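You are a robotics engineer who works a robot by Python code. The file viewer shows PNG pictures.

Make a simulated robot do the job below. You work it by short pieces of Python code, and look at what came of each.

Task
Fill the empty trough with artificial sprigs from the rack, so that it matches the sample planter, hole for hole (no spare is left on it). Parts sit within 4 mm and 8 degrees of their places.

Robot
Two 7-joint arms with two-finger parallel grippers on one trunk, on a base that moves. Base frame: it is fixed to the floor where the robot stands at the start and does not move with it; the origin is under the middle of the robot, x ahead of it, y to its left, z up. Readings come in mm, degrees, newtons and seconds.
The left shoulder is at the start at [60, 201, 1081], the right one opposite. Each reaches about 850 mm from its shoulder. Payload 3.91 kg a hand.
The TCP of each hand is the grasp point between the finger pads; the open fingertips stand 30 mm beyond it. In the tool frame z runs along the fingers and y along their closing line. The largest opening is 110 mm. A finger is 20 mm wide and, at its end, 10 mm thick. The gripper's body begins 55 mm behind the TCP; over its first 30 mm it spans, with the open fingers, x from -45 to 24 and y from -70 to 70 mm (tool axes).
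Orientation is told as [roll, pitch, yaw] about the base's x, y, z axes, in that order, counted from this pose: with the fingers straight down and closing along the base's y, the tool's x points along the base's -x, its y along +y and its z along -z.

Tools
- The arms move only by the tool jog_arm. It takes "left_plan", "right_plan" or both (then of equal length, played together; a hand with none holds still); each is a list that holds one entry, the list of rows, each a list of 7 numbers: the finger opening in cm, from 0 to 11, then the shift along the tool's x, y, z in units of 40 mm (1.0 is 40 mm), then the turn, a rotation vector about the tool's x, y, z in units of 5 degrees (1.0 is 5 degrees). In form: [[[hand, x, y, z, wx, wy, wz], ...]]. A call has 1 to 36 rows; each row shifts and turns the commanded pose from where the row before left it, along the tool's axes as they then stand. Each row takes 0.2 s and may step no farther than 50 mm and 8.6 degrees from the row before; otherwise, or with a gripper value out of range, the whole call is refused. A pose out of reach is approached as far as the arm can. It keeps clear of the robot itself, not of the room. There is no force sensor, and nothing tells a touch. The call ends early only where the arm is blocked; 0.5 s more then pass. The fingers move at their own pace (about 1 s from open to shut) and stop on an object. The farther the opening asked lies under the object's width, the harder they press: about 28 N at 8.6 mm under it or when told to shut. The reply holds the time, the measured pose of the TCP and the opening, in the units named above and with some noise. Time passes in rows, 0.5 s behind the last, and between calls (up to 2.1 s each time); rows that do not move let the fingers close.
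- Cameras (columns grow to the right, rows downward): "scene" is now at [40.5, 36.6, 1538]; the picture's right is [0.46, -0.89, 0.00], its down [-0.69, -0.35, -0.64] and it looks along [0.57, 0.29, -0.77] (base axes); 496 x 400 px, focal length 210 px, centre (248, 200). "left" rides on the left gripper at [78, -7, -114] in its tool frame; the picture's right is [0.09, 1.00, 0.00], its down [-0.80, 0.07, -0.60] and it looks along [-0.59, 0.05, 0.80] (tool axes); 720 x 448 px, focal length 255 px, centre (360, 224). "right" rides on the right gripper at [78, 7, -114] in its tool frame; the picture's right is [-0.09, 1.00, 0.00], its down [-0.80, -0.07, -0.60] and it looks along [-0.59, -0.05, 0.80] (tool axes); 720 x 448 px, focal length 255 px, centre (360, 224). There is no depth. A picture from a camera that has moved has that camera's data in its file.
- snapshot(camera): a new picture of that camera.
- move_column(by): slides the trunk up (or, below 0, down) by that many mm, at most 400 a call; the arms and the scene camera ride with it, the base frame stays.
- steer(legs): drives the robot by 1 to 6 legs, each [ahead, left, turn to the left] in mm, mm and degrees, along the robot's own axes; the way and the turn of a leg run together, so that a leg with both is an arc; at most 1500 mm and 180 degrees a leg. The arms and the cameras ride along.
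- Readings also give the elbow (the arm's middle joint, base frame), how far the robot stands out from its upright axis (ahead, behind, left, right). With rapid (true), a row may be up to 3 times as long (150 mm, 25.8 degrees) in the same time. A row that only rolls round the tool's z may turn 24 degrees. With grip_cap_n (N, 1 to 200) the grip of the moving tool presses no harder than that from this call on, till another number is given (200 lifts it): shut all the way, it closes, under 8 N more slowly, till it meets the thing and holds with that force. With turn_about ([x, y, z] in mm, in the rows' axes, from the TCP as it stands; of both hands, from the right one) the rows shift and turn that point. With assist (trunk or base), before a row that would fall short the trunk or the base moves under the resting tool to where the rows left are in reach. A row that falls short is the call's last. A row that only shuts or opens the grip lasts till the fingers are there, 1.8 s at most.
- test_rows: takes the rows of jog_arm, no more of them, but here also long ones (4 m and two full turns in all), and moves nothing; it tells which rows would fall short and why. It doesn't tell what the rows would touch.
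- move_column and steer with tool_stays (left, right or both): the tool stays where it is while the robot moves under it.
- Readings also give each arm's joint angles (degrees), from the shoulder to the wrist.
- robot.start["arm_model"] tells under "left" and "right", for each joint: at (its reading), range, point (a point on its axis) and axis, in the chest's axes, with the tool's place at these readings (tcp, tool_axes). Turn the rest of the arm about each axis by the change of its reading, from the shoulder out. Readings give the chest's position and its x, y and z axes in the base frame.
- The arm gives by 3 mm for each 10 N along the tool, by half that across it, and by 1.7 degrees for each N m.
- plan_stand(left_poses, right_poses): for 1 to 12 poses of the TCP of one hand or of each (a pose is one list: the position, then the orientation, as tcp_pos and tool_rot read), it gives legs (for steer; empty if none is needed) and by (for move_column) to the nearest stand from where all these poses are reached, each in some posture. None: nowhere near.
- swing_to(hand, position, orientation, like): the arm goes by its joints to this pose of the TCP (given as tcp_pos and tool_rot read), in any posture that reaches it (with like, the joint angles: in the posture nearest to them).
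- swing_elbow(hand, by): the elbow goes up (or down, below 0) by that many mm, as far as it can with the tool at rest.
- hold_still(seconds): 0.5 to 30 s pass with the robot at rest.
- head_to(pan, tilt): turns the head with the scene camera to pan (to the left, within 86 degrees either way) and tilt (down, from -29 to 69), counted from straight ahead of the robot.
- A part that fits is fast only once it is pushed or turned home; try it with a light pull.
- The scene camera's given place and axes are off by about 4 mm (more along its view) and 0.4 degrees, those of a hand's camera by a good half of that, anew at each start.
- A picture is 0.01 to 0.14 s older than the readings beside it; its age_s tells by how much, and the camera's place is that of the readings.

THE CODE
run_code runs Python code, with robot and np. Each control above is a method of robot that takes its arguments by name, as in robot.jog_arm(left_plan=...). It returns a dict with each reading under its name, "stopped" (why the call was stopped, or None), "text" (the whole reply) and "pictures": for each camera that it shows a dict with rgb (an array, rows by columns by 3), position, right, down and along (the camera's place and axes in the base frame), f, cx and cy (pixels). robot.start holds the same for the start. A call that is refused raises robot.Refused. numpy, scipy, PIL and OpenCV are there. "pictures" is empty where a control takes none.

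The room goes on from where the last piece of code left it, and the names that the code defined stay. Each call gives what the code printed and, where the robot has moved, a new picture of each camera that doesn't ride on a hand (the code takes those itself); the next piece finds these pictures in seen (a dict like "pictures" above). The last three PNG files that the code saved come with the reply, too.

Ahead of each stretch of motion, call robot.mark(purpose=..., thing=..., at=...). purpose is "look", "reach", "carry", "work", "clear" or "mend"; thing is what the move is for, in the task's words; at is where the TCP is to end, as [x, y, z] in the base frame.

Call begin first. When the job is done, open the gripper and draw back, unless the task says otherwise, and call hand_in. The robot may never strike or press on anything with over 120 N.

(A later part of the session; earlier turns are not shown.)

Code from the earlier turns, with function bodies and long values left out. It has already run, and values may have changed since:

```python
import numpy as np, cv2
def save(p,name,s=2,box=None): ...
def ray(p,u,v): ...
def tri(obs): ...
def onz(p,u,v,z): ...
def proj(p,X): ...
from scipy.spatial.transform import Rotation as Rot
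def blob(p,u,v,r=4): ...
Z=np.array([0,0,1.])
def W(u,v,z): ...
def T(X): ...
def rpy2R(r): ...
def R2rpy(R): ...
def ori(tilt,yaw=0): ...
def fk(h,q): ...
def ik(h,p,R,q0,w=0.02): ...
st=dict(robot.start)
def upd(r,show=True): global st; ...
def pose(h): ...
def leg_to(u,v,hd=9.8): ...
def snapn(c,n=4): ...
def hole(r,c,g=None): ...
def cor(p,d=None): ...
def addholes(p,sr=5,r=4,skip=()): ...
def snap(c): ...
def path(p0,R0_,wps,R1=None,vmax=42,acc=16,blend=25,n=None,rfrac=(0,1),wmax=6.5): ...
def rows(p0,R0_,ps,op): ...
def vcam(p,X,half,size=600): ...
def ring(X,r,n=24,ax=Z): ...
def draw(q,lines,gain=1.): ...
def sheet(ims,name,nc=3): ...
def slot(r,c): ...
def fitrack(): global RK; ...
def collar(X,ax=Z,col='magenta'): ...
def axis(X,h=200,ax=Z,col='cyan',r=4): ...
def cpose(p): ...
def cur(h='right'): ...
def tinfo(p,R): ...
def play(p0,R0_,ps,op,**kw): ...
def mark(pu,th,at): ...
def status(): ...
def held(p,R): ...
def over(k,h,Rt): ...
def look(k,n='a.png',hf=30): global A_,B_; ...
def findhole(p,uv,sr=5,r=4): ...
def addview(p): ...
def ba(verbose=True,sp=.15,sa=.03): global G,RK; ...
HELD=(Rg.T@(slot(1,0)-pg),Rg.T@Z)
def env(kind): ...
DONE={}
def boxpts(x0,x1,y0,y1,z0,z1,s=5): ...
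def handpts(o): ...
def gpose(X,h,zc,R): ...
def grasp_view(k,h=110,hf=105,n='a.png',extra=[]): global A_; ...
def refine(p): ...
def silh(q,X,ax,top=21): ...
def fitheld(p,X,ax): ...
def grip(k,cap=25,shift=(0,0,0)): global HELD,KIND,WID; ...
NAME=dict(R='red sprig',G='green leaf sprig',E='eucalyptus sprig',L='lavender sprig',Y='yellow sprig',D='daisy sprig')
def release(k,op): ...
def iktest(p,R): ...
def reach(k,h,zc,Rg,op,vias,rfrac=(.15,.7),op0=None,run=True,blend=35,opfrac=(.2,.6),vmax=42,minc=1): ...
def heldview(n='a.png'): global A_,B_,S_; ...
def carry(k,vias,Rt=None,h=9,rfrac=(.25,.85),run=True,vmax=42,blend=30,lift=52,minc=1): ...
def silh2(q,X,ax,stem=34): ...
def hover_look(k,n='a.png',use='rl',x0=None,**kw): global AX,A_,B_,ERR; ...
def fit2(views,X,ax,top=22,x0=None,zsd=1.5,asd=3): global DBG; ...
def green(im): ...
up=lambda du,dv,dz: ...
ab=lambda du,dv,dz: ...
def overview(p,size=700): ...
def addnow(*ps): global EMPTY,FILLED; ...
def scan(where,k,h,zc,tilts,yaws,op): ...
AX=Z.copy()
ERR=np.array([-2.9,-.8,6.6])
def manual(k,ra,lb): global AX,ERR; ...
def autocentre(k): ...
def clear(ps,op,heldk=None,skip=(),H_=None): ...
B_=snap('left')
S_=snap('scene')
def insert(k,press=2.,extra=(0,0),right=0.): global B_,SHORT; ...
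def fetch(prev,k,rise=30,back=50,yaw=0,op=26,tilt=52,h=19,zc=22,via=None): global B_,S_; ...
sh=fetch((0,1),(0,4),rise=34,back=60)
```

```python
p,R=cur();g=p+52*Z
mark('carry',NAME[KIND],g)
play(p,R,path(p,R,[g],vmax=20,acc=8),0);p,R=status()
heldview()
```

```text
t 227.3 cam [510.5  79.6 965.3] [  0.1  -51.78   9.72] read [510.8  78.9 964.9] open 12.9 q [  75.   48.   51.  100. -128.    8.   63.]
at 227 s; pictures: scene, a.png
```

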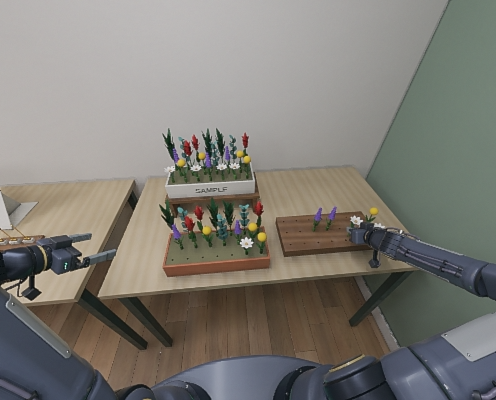

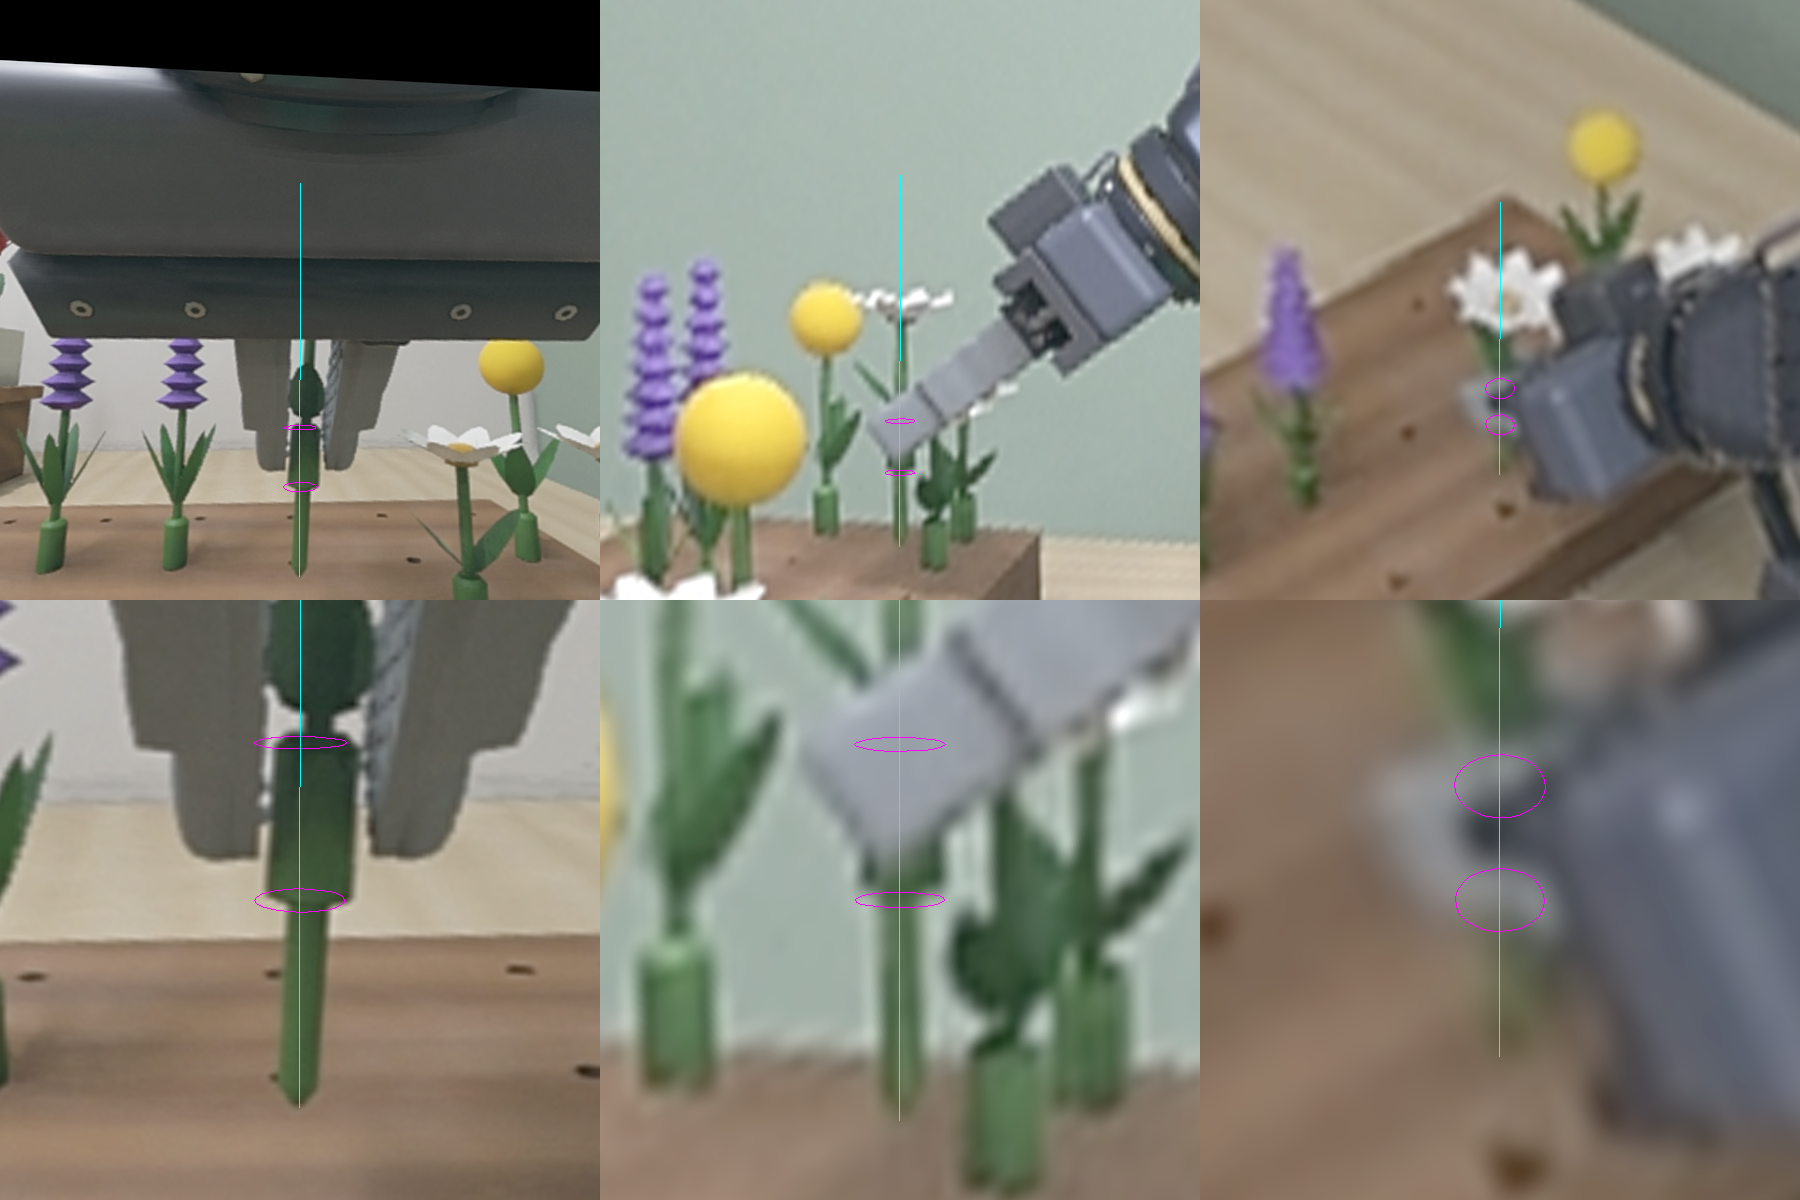

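```python
carry((0,2),[(450,220,934),(420,400,933),(422,548,931)],Rt=0,h=10,vmax=40,blend=35,lift=0)
hover_look((0,2),top=-8,asd=2,x0=np.zeros(5))
```

```text
carry 17 40 [(8.6, ('trough', (0, 1)), 15), (13.5, ('trough', (1, 2)), 16)] every row is in reach
t 231.8 cam [463.5 558.9 982.6] [ -0.01 -51.86   9.7 ] read [463.6 559.9 980.8] open 12.9 q [  11.   77.   58.  116. -139.   88.  108.]
holes 9 5 in-hand [-0.08 -0.89 -0.97 -0.46 -2.48] score 0.159 ERR [ 0.15 -1.23  8.93] axis [-0.5 -2.5]
at 232 s; pictures: scene, a.png
```

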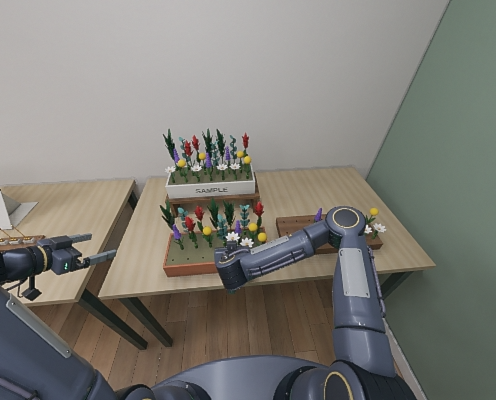

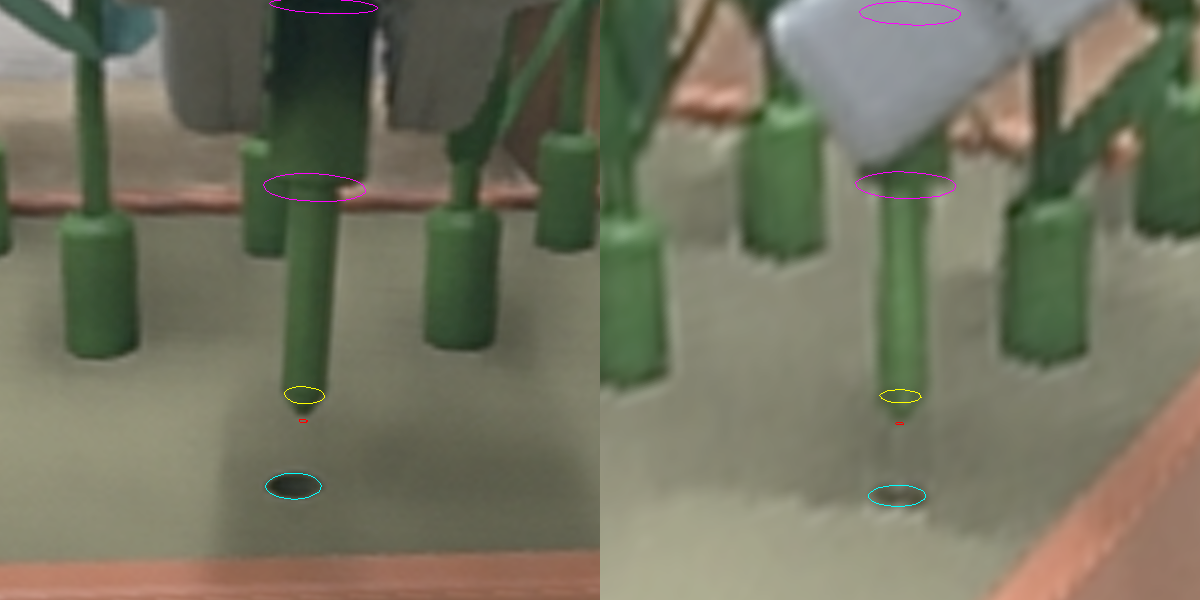

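```python
sheet(insert((0,2),press=2.8,right=.8),'a.png')
```

```text
short by [ 0.5  1.3 -0.1] open 12.9
at 234 s; pictures: scene, a.png
```

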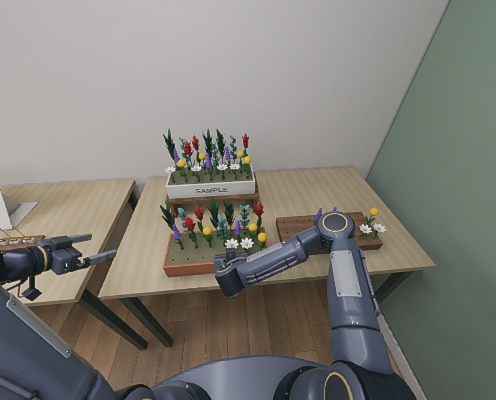

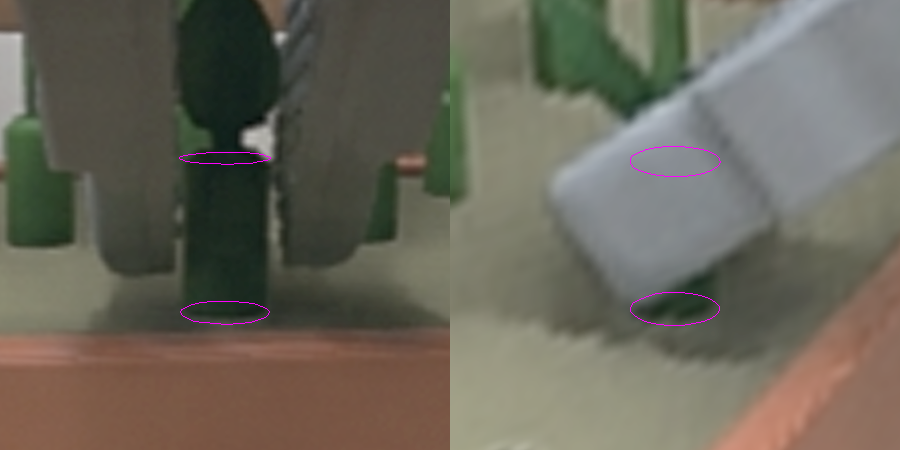

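```python
sh=fetch((0,2),(1,2),rise=34,back=60,tilt=49,h=20.5,zc=21,via=[lambda p,g:W(430,300,985),ab(-70,12,40)])
grip((1,2),cap=20,shift=tuple(sh))
grasp_view((1,2),h=35,hf=60,n='c.png')
```

```text
reach 15 [(5.8, 'foam', 0), (999,)] every row is in reach
t 238.4 cam [575.8 200.7 918.1] [ -0.28 -49.33  10.21] read [576.  201.3 916.7] open 26.3 q [  56.   60.   47.   98. -142.   26.   81.]
off [0.4 1.4 1.8]
collar 11.0 off -1.2
gripped L 11.0 [16.44  0.48 34.07]
at 240 s; pictures: scene, b.png, c.png
```

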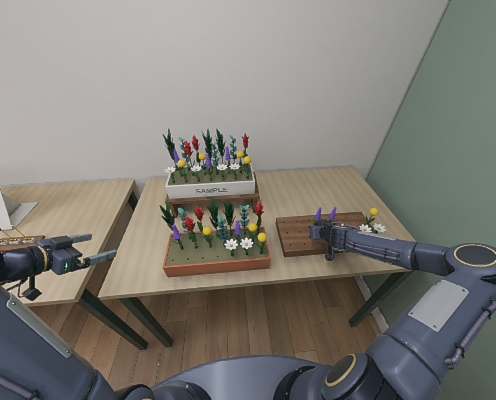

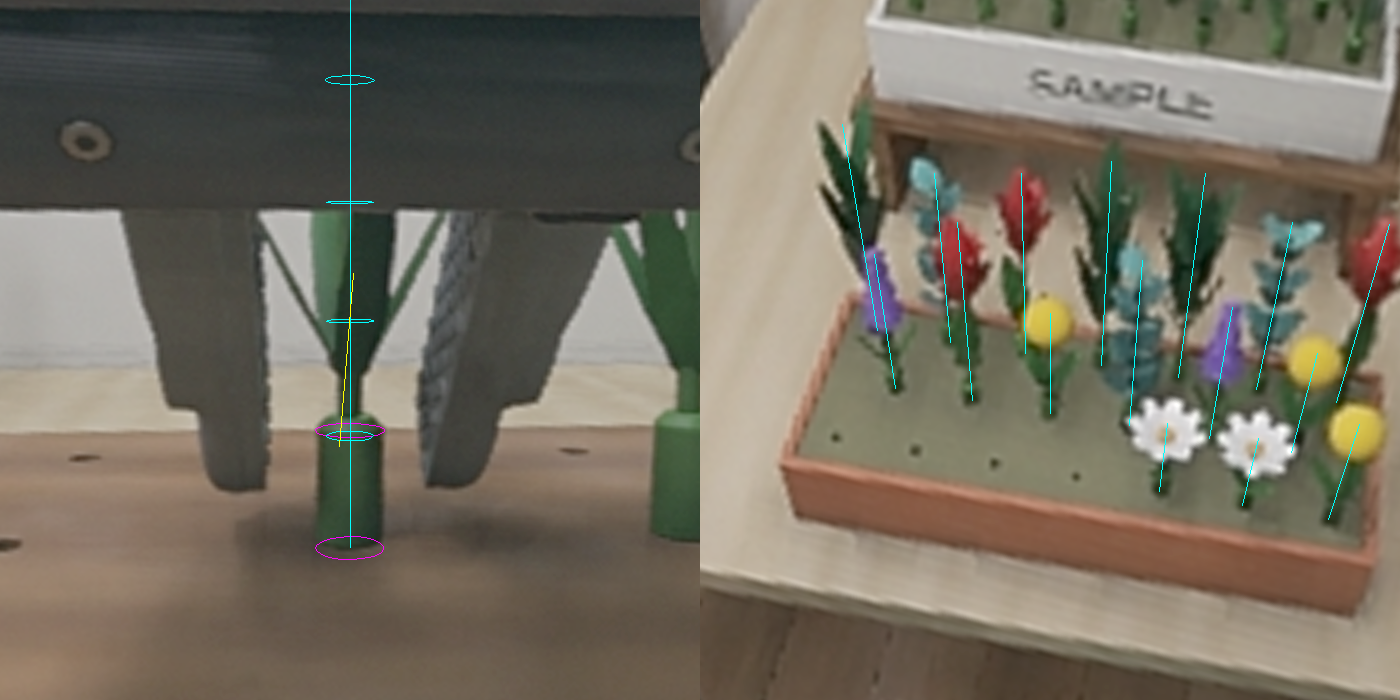

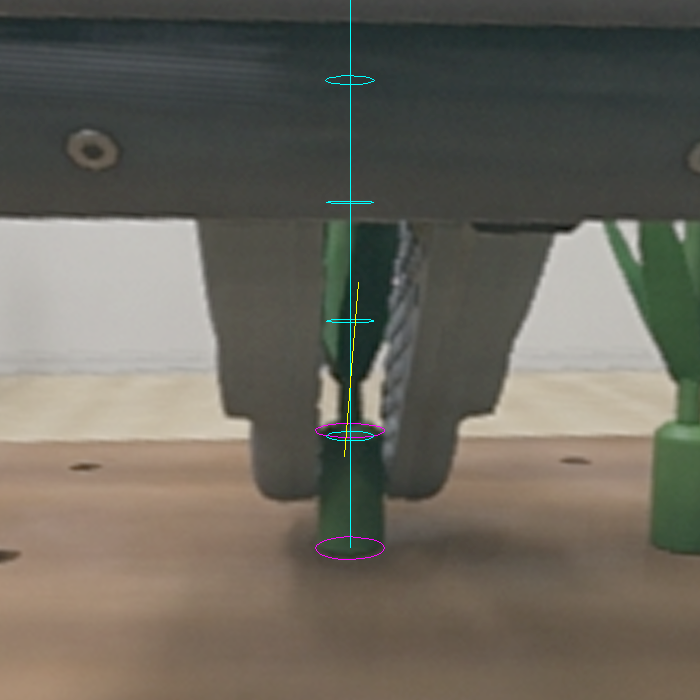

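```python
carry((0,3),[(425,380,933),(424,600,931)],Rt=0,h=10,vmax=40,blend=40)
hover_look((0,3),top=-8,asd=2,x0=np.zeros(5))
```

```text
carry 18 38 [(9.6, ('trough', (0, 2)), 16), (23.5, ('trough', (1, 2)), 17)] every row is in reach
t 244.6 cam [468.2 618.4 983.6] [ -0.22 -48.99  10.04] read [468.3 619.6 982.3] open 11.0 q [  -1.   76.   53.  106. -130.   84.  110.]
holes 5 3 in-hand [ 1.02 -0.79 -0.69 -0.11  0.62] score 0.14 ERR [ 2.78 -1.39  7.24] axis [-0.1  0.8]
at 245 s; pictures: scene, a.png
```

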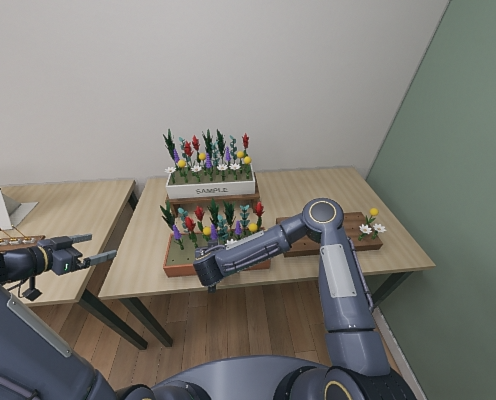

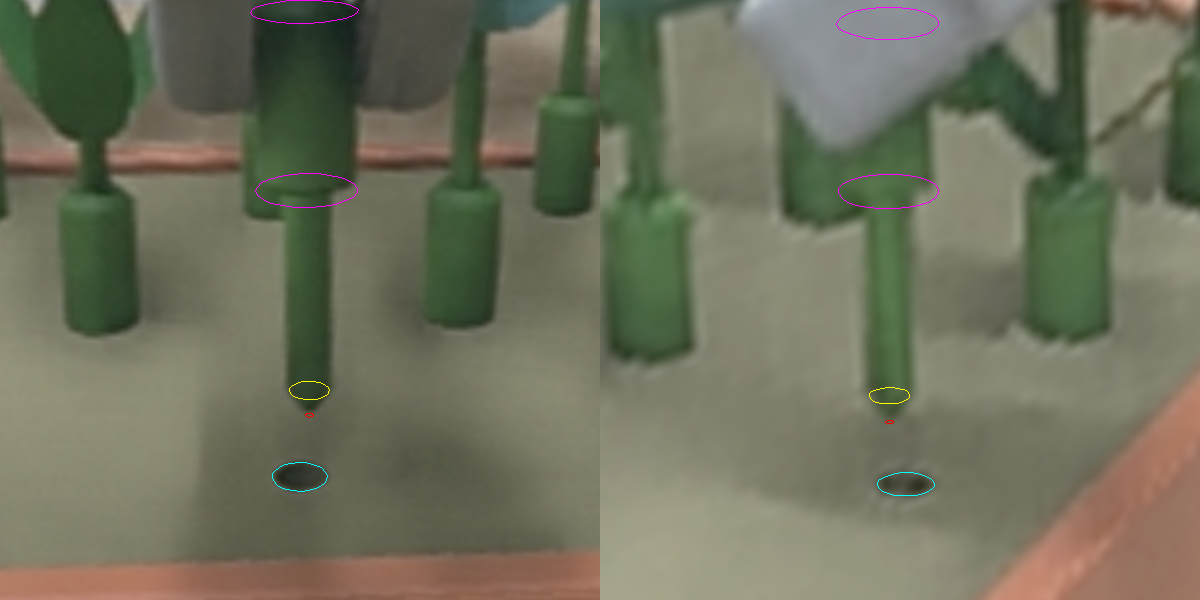

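```python
AX=Z.copy()
sheet(insert((0,3),press=2.8),'a.png')
```

```text
short by [ 0.6 -0.2  1.8] open 11.0
at 246 s; pictures: scene, a.png
```

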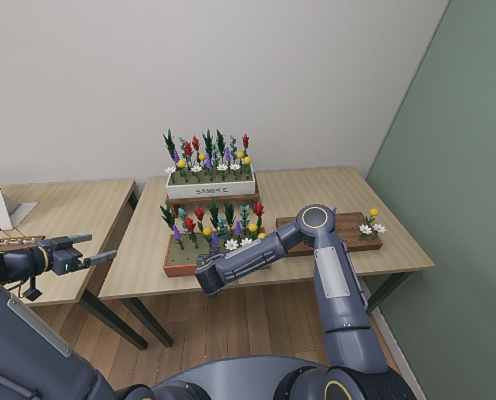

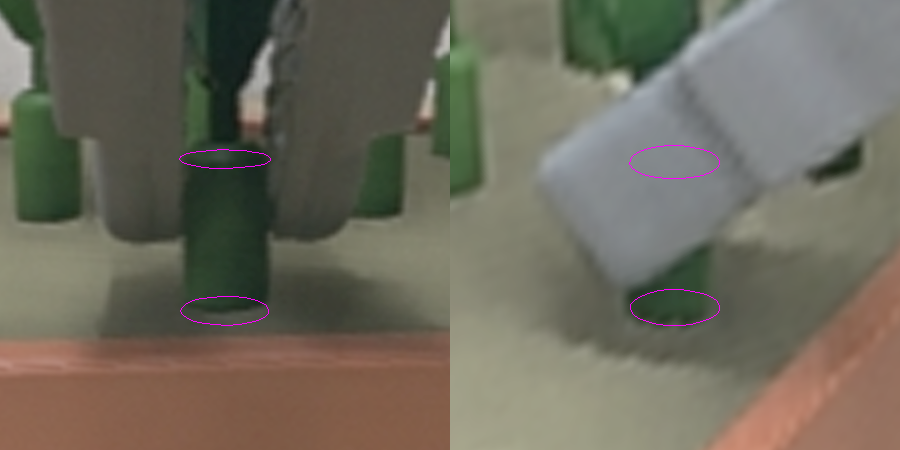

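```python
sh=fetch((0,3),(0,5),rise=34,back=62,h=19,zc=22)
grip((0,5),cap=20,shift=tuple(sh))
grasp_view((0,5),h=35,hf=60,n='c.png')
```

```text
reach 19 [(4.2, ('trough', (0, 3)), 0), (999,)] every row is in reach
t 252.4 cam [509.2  16.9 914.7] [ -0.33 -51.88   9.89] read [508.3  18.  916.8] open 25.7 q [  74.   54.   42.   88. -132.   -3.   64.]
off [-1.5 -2.4  0.2]
collar 10.2 off 1.5
gripped D 10.9 [13.9   1.42 35.9 ]
at 254 s; pictures: scene, b.png, c.png
```

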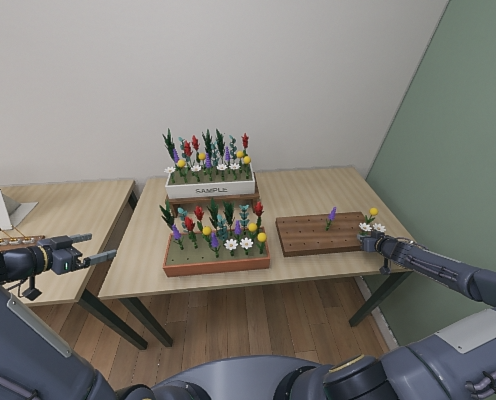

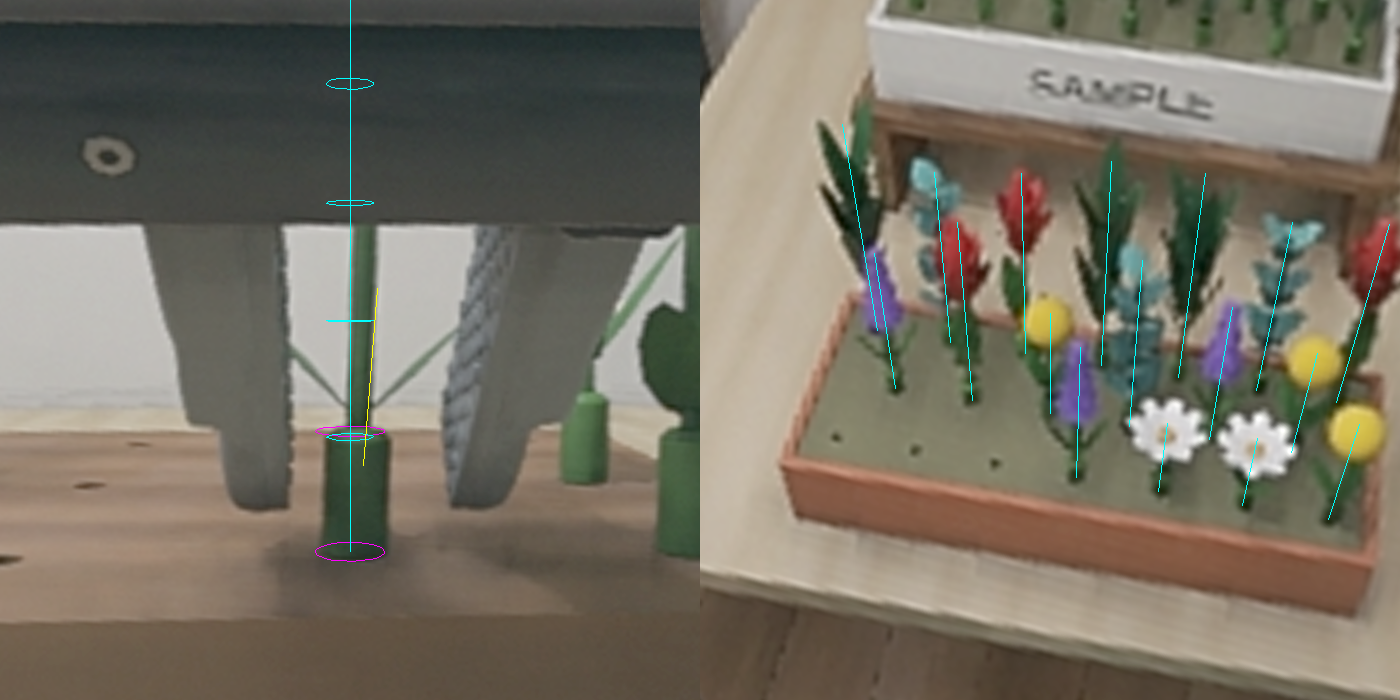

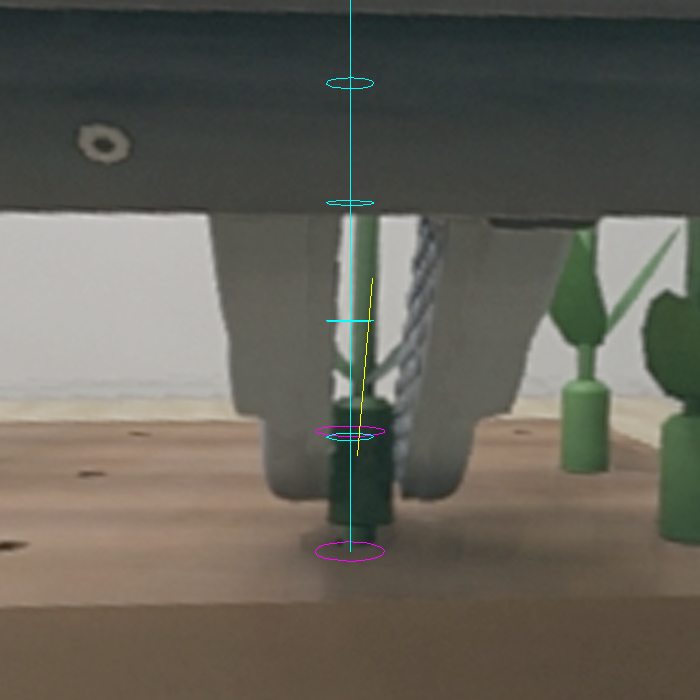

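```python
p,R=cur();HELD=(HELD[0]+R.T@W(0,-1.5,4.5),HELD[1])
carry((0,4),[(450,180,934),(420,400,933),(422,655,931)],Rt=0,h=10,vmax=42,blend=40,lift=47)
hover_look((0,4),top=-8,asd=2,zsd=3,x0=np.zeros(5))
```

```text
carry 22 41 [(13.3, 'rackboard', 0), (11.9, ('rack', (0, 6)), 0)] every row is in reach
t 259.6 cam [461.3 676.7 974.7] [ -0.28 -52.25  10.29] read [460.7 676.9 974.3] open 10.8 q [  -9.   84.   54.   98. -134.   89.  110.]
holes 2 2 in-hand [-0.25  0.19 -1.95  2.98 -0.18] score 0.145 ERR [-0.74  1.71  4.23] axis [2.8 0.1]
at 260 s; pictures: scene, a.png
```

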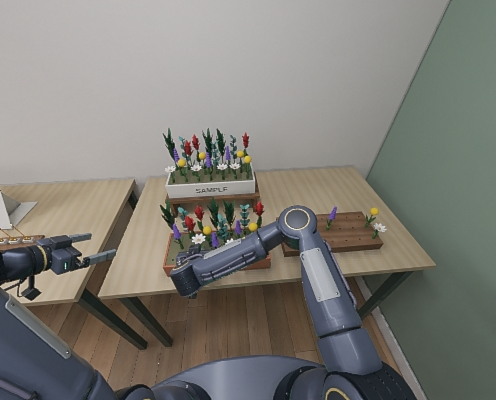

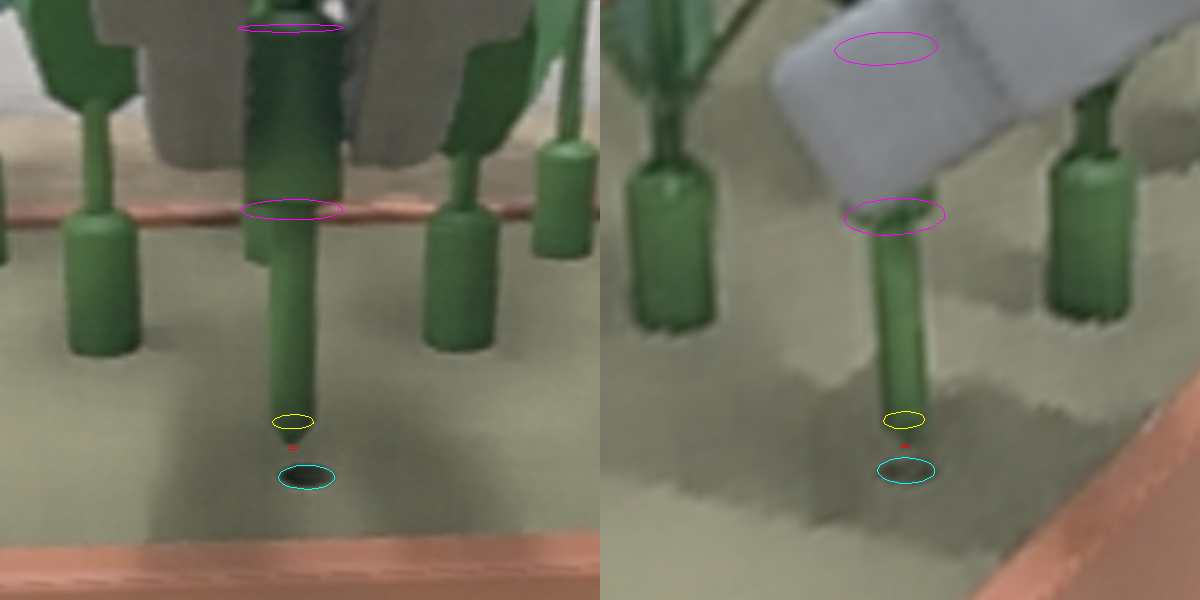

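```python
sheet(insert((0,4),press=2.3,right=.5),'a.png')
```

```text
short by [-1.   0.5  3.2] open 10.8
at 261 s; pictures: scene, a.png
```

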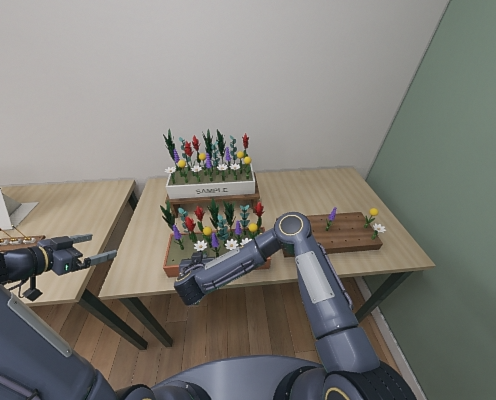

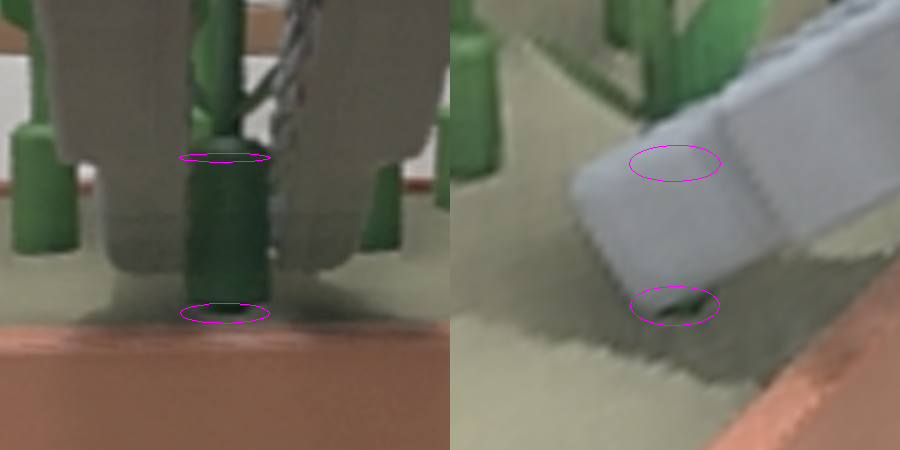

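```python
sh=fetch((0,4),(0,6),rise=34,back=62,h=19,zc=22)
grip((0,6),cap=20,shift=tuple(sh))
grasp_view((0,6),h=35,hf=60,n='c.png',extra=[draw(vcam(refine(B_),hole(0,4)+20*Z,50,700),collar(hole(0,4)),1.3)])
```

```text
reach 21 [(4.7, 'foam', 0), (999,)] every row is in reach
t 267.5 cam [507.4 -40.8 913.8] [  0.6  -52.11   8.99] read [506.7 -40.2 914.9] open 25.9 q [  70.   54.   32.   77. -139.  -15.   75.]
off [-3.5 -0.2 -0.8]
collar 10.3 off -0.5
gripped D 11.0 [12.56  0.09 33.82]
at 269 s; pictures: scene, b.png, c.png
```

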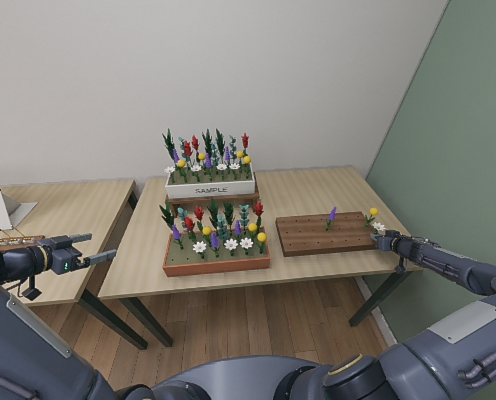

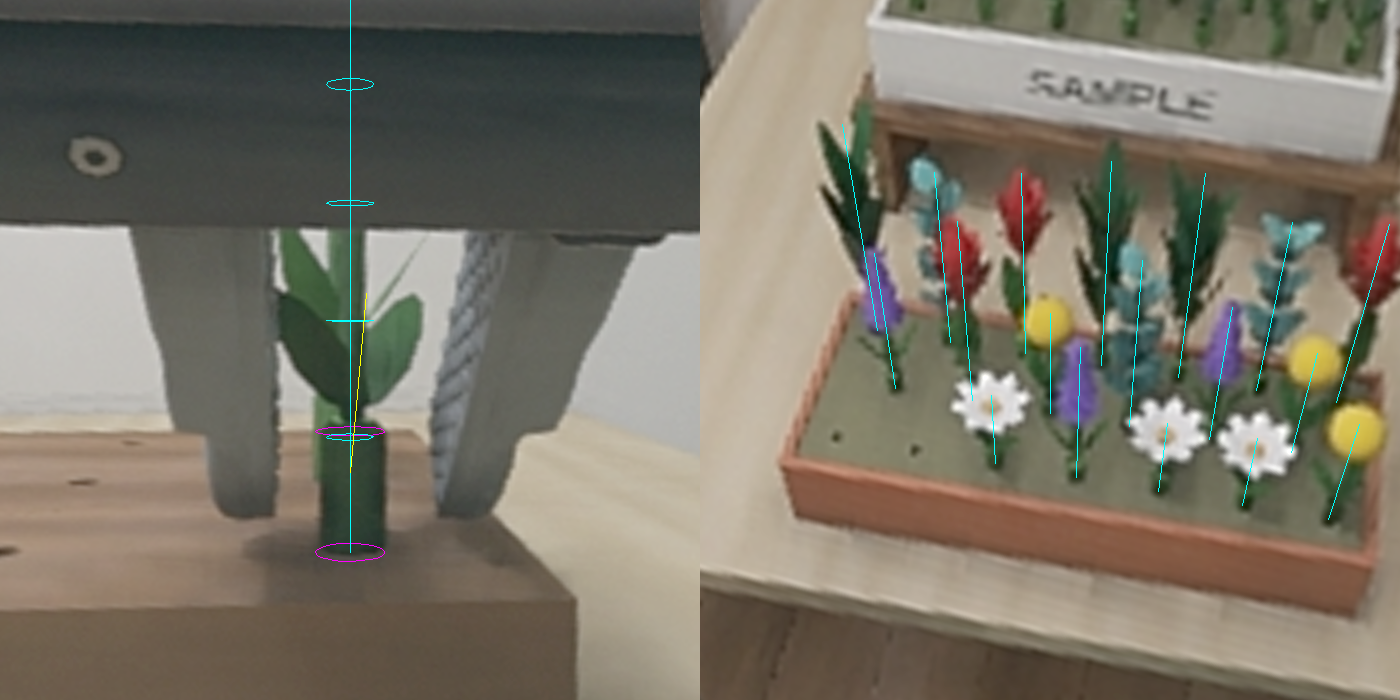

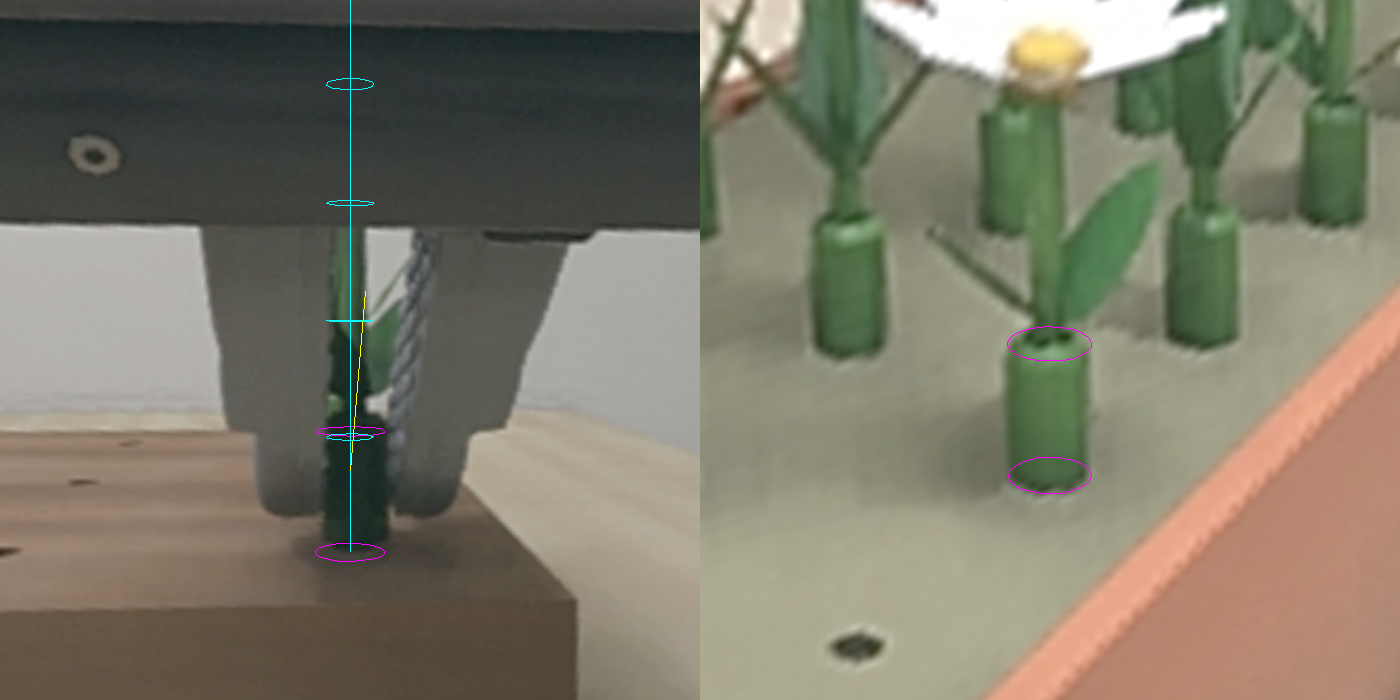

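```python
p,R=cur();HELD=(HELD[0]+R.T@W(0,-.5,1.5),HELD[1])
carry((0,6),[(450,140,934),(416,400,934),(420,760,933)],Rt=4,h=12,vmax=42,blend=40,lift=50)
hover_look((0,6),top=-8,asd=3,zsd=3,x0=np.zeros(5))
```

```text
carry 26 41 [(11.1, 'rackboard', 0), (20.5, ('trough', (1, 5)), 25)] every row is in reach
t 275.0 cam [458.6 787.7 979.3] [  0.09 -52.08  14.17] read [457.1 787.8 979. ] open 10.9 q [ -23.   92.   57.   79. -134.   86.  103.]
holes 2 1 in-hand [ 1.05  0.   -1.34  2.62  0.37] score 0.117 ERR [-2.96  1.54  8.59] axis [2.8 0.7]
at 275 s; pictures: scene, a.png
```

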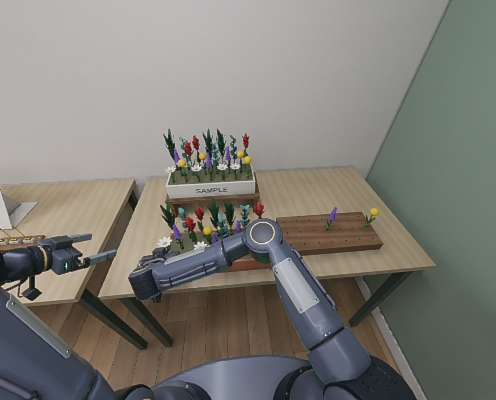

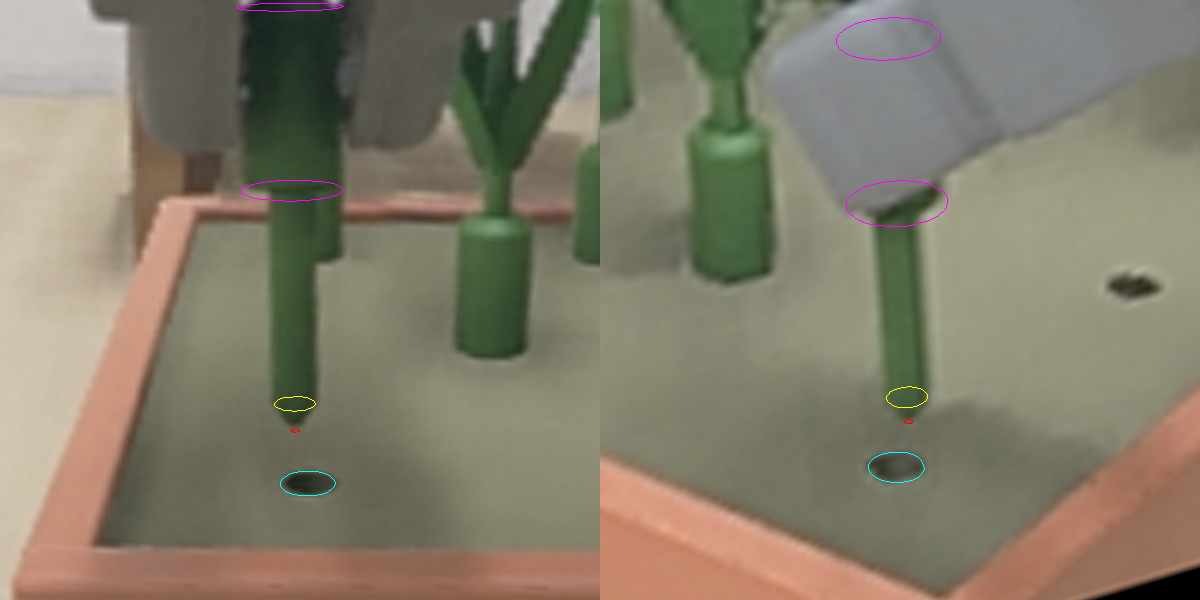

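```python
sheet(insert((0,6),press=2.8,right=.5),'a.png')
```

```text
short by [0.4 0.  4.1] open 11.0
at 277 s; pictures: scene, a.png
```

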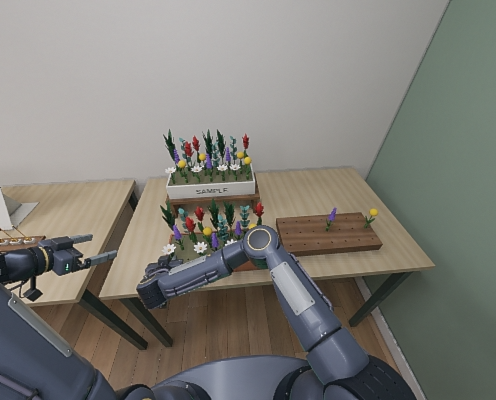

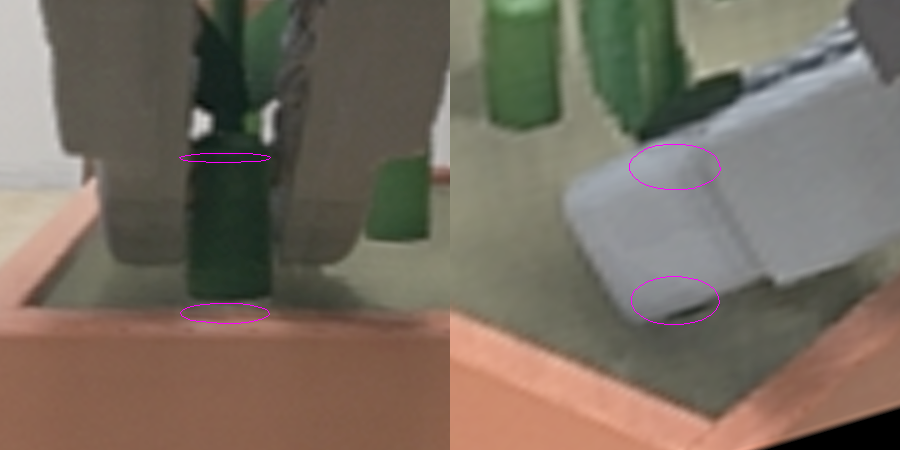

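```python
sh=fetch((0,6),(1,6),rise=36,back=62,tilt=49,h=20,zc=20,op=24,via=[lambda p,g:W(410,330,985),ab(-70,12,40)])
grip((1,6),cap=20,shift=tuple(sh))
grasp_view((1,6),h=35,hf=60,n='c.png',extra=[draw(vcam(refine(B_),hole(0,6)+20*Z,50,700),collar(hole(0,6))+[(ring(hole(0,5),3.5),'cyan')],1.3)])
```

```text
reach 24 [(4.0, 'rimL', 0), (999,)] every row is in reach
t 284.1 cam [581.3 -41.8 914.2] [  0.28 -48.91  10.07] read [580.7 -40.2 912.9] open 23.9 q [  51.   57.   12.   60. -139.  -23.   90.]
off [ 4.3 -1.4 -1. ]
collar 11.2 off 0.2
gripped Y 10.8 [16.76  0.14 28.46]
at 286 s; pictures: scene, b.png, c.png
```

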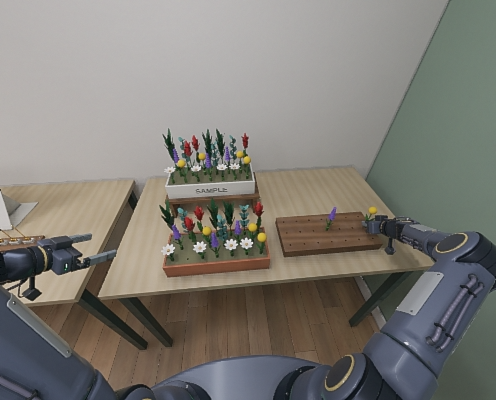

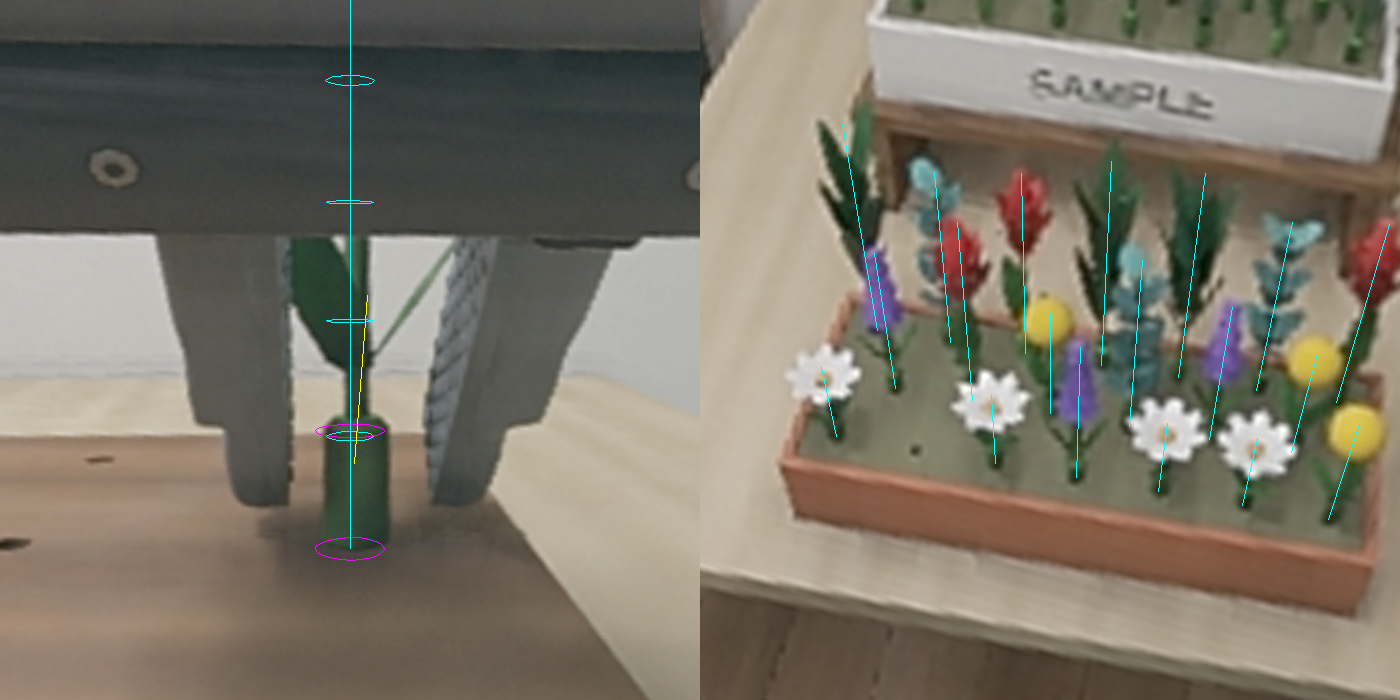

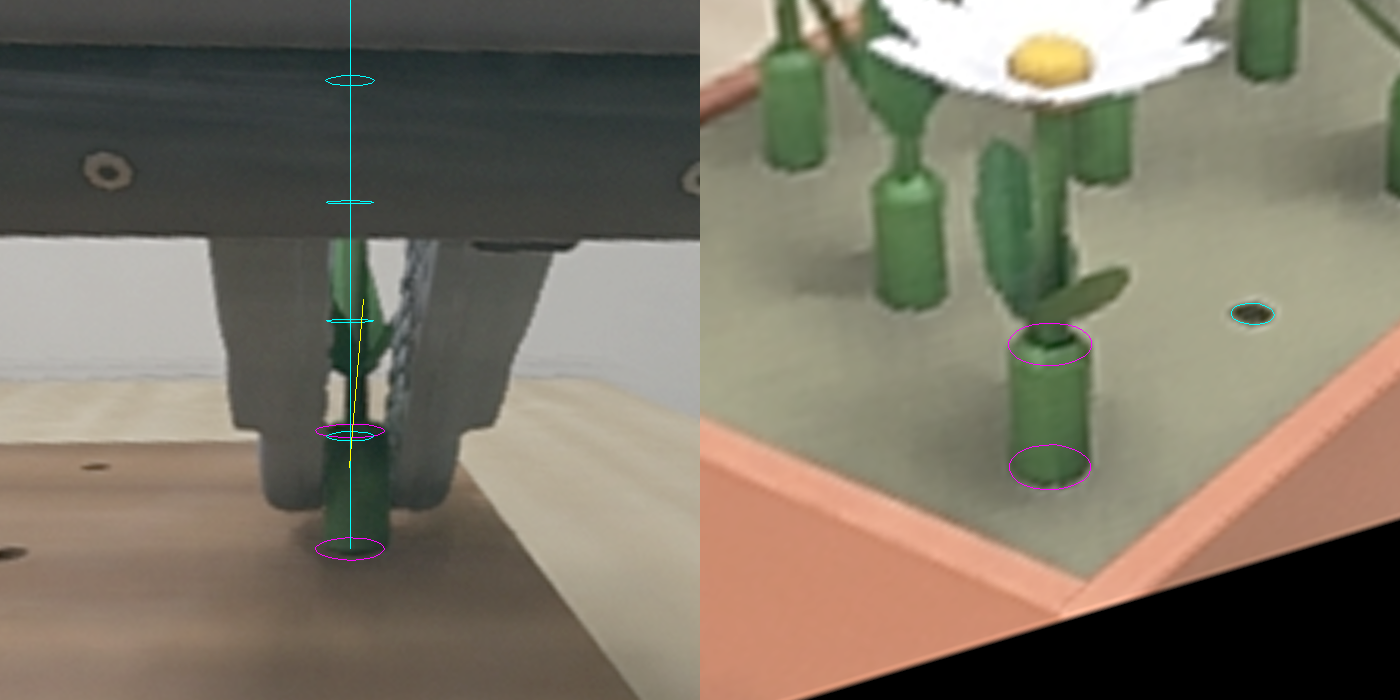

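```python
carry((0,5),[(500,90,934),(418,400,934),(418,728,933)],Rt=0,h=11,vmax=42,blend=40)
hover_look((0,5),top=-8,asd=2,zsd=3,x0=np.zeros(5))
```

```text
carry 26 40 [(9.5, 'rackboard', 0), (23.0, ('trough', (1, 4)), 25)] every row is in reach
t 292.0 cam [473.  732.5 981.2] [  0.11 -48.71  10.02] read [472.5 734.6 980.7] open 10.8 q [ -16.   88.   58.   85. -130.   87.  104.]
holes 1 1 in-hand [ 0.93 -0.43 -0.81  1.48  0.66] score 0.163 ERR [2.44 1.03 7.11] axis [1.5 0.8]
at 292 s; pictures: scene, a.png
```

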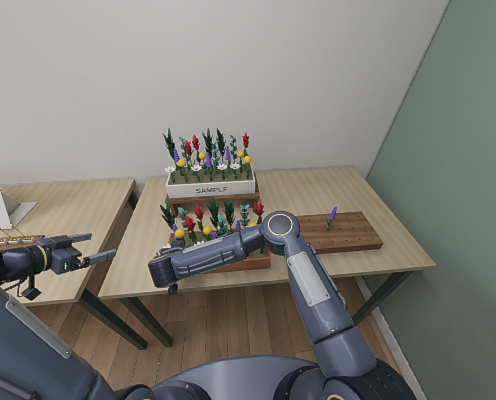

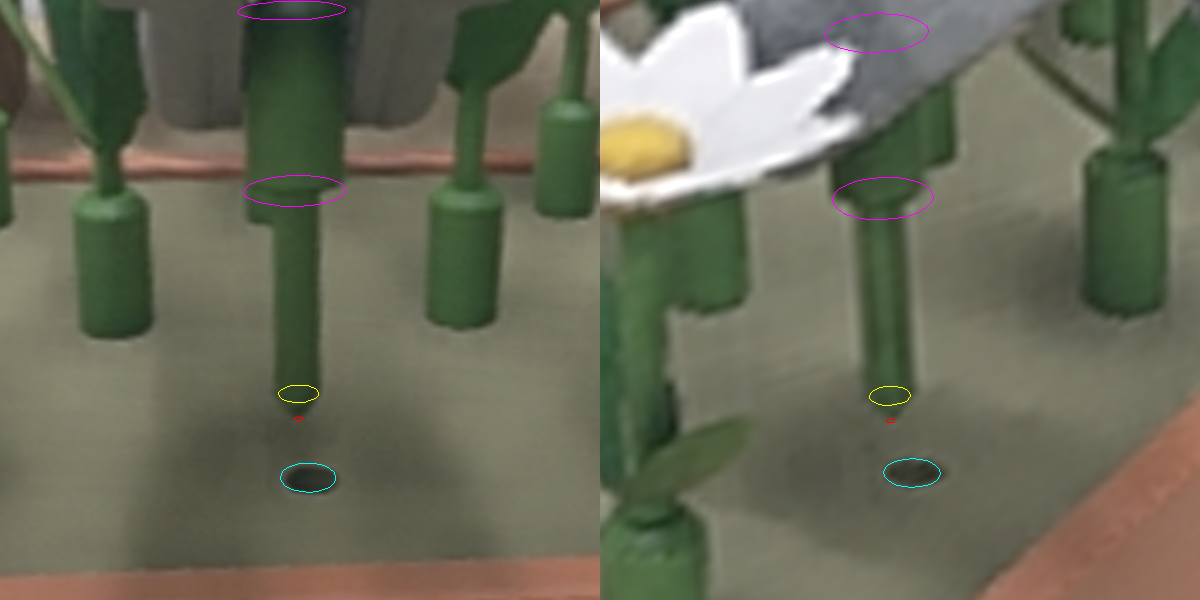

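```python
sheet(insert((0,5),press=2.8,right=.5),'a.png')
```

```text
short by [-0.9 -0.6  2.3] open 10.8
at 294 s; pictures: scene, a.png
```

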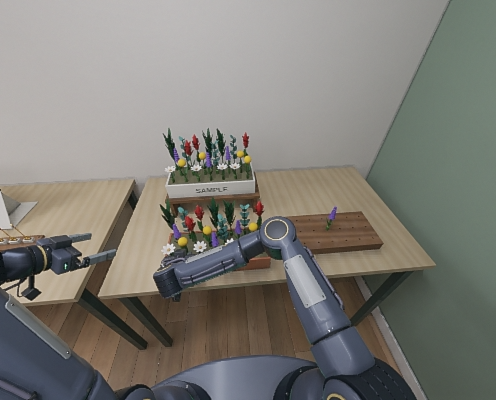

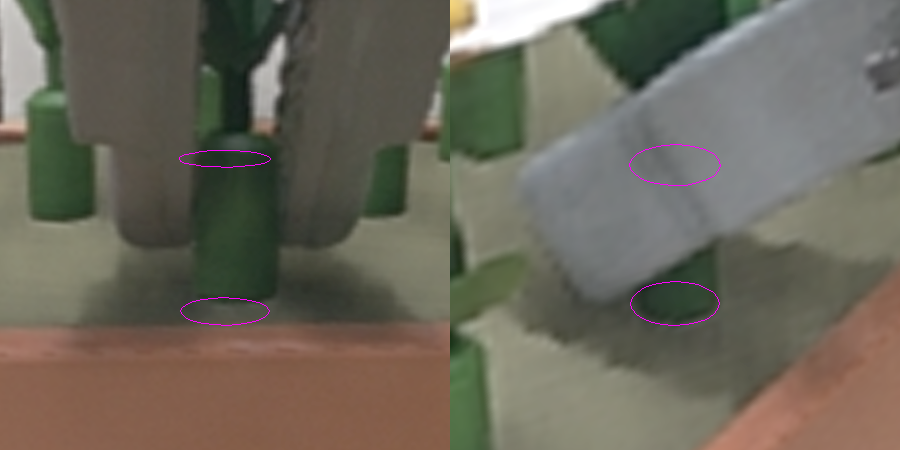

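```python
release((0,5),24)
p,R=cur();g=W(365,500,1090)
ps=path(p,R,[p+W(-75,0,42),g],ori(50,15),blend=35,vmax=44,rfrac=(.3,1))
ops=[24]*4+[110]*(len(ps)-4)
print(clear(ps,ops),robot.test_rows(right_plan=[rows(p,R,ps,ops)])['text'])
assert clear(ps,ops)[0][0]>1
mark('clear','filled trough',g);play(p,R,ps,ops);status()
F={c:snap(c) for c in['scene','left','right']}
TOP=dict(R=180,G=130,E=157,L=142,Y=98,D=68)
ln=[([hole(*k),hole(*k)+TOP[v]*Z],'cyan') for k,v in DONE.items()]+[(ring(hole(*k),6),'magenta') for k in DONE]
def big(p,X,hf,n,size=1500,ln=ln,crop=None):
    im=draw(vcam(p,X,hf,size),ln,1.2)
    if crop: im=im.crop(crop)
    im.save(n)
big(F['right'],hole(1,2)+60*Z,240,'a.png',crop=(0,250,1500,1250))
big(F['left'],hole(1,4)+50*Z,170,'b.png',size=1300)
save(F['scene'],'c.png',9,(145,115,290,290))
```

```text
[(4.9, 'foam', 0), (999,)] every row is in reach
t 297.4 cam [ 363.4  500.  1091.7] [  0.21 -50.11  24.24] read [ 362.9  500.6 1092. ] open 109.8 q [  28.   58.   85.  139. -116.   84.   95.]
at 297 s; pictures: scene, a.png, b.png, c.png
```

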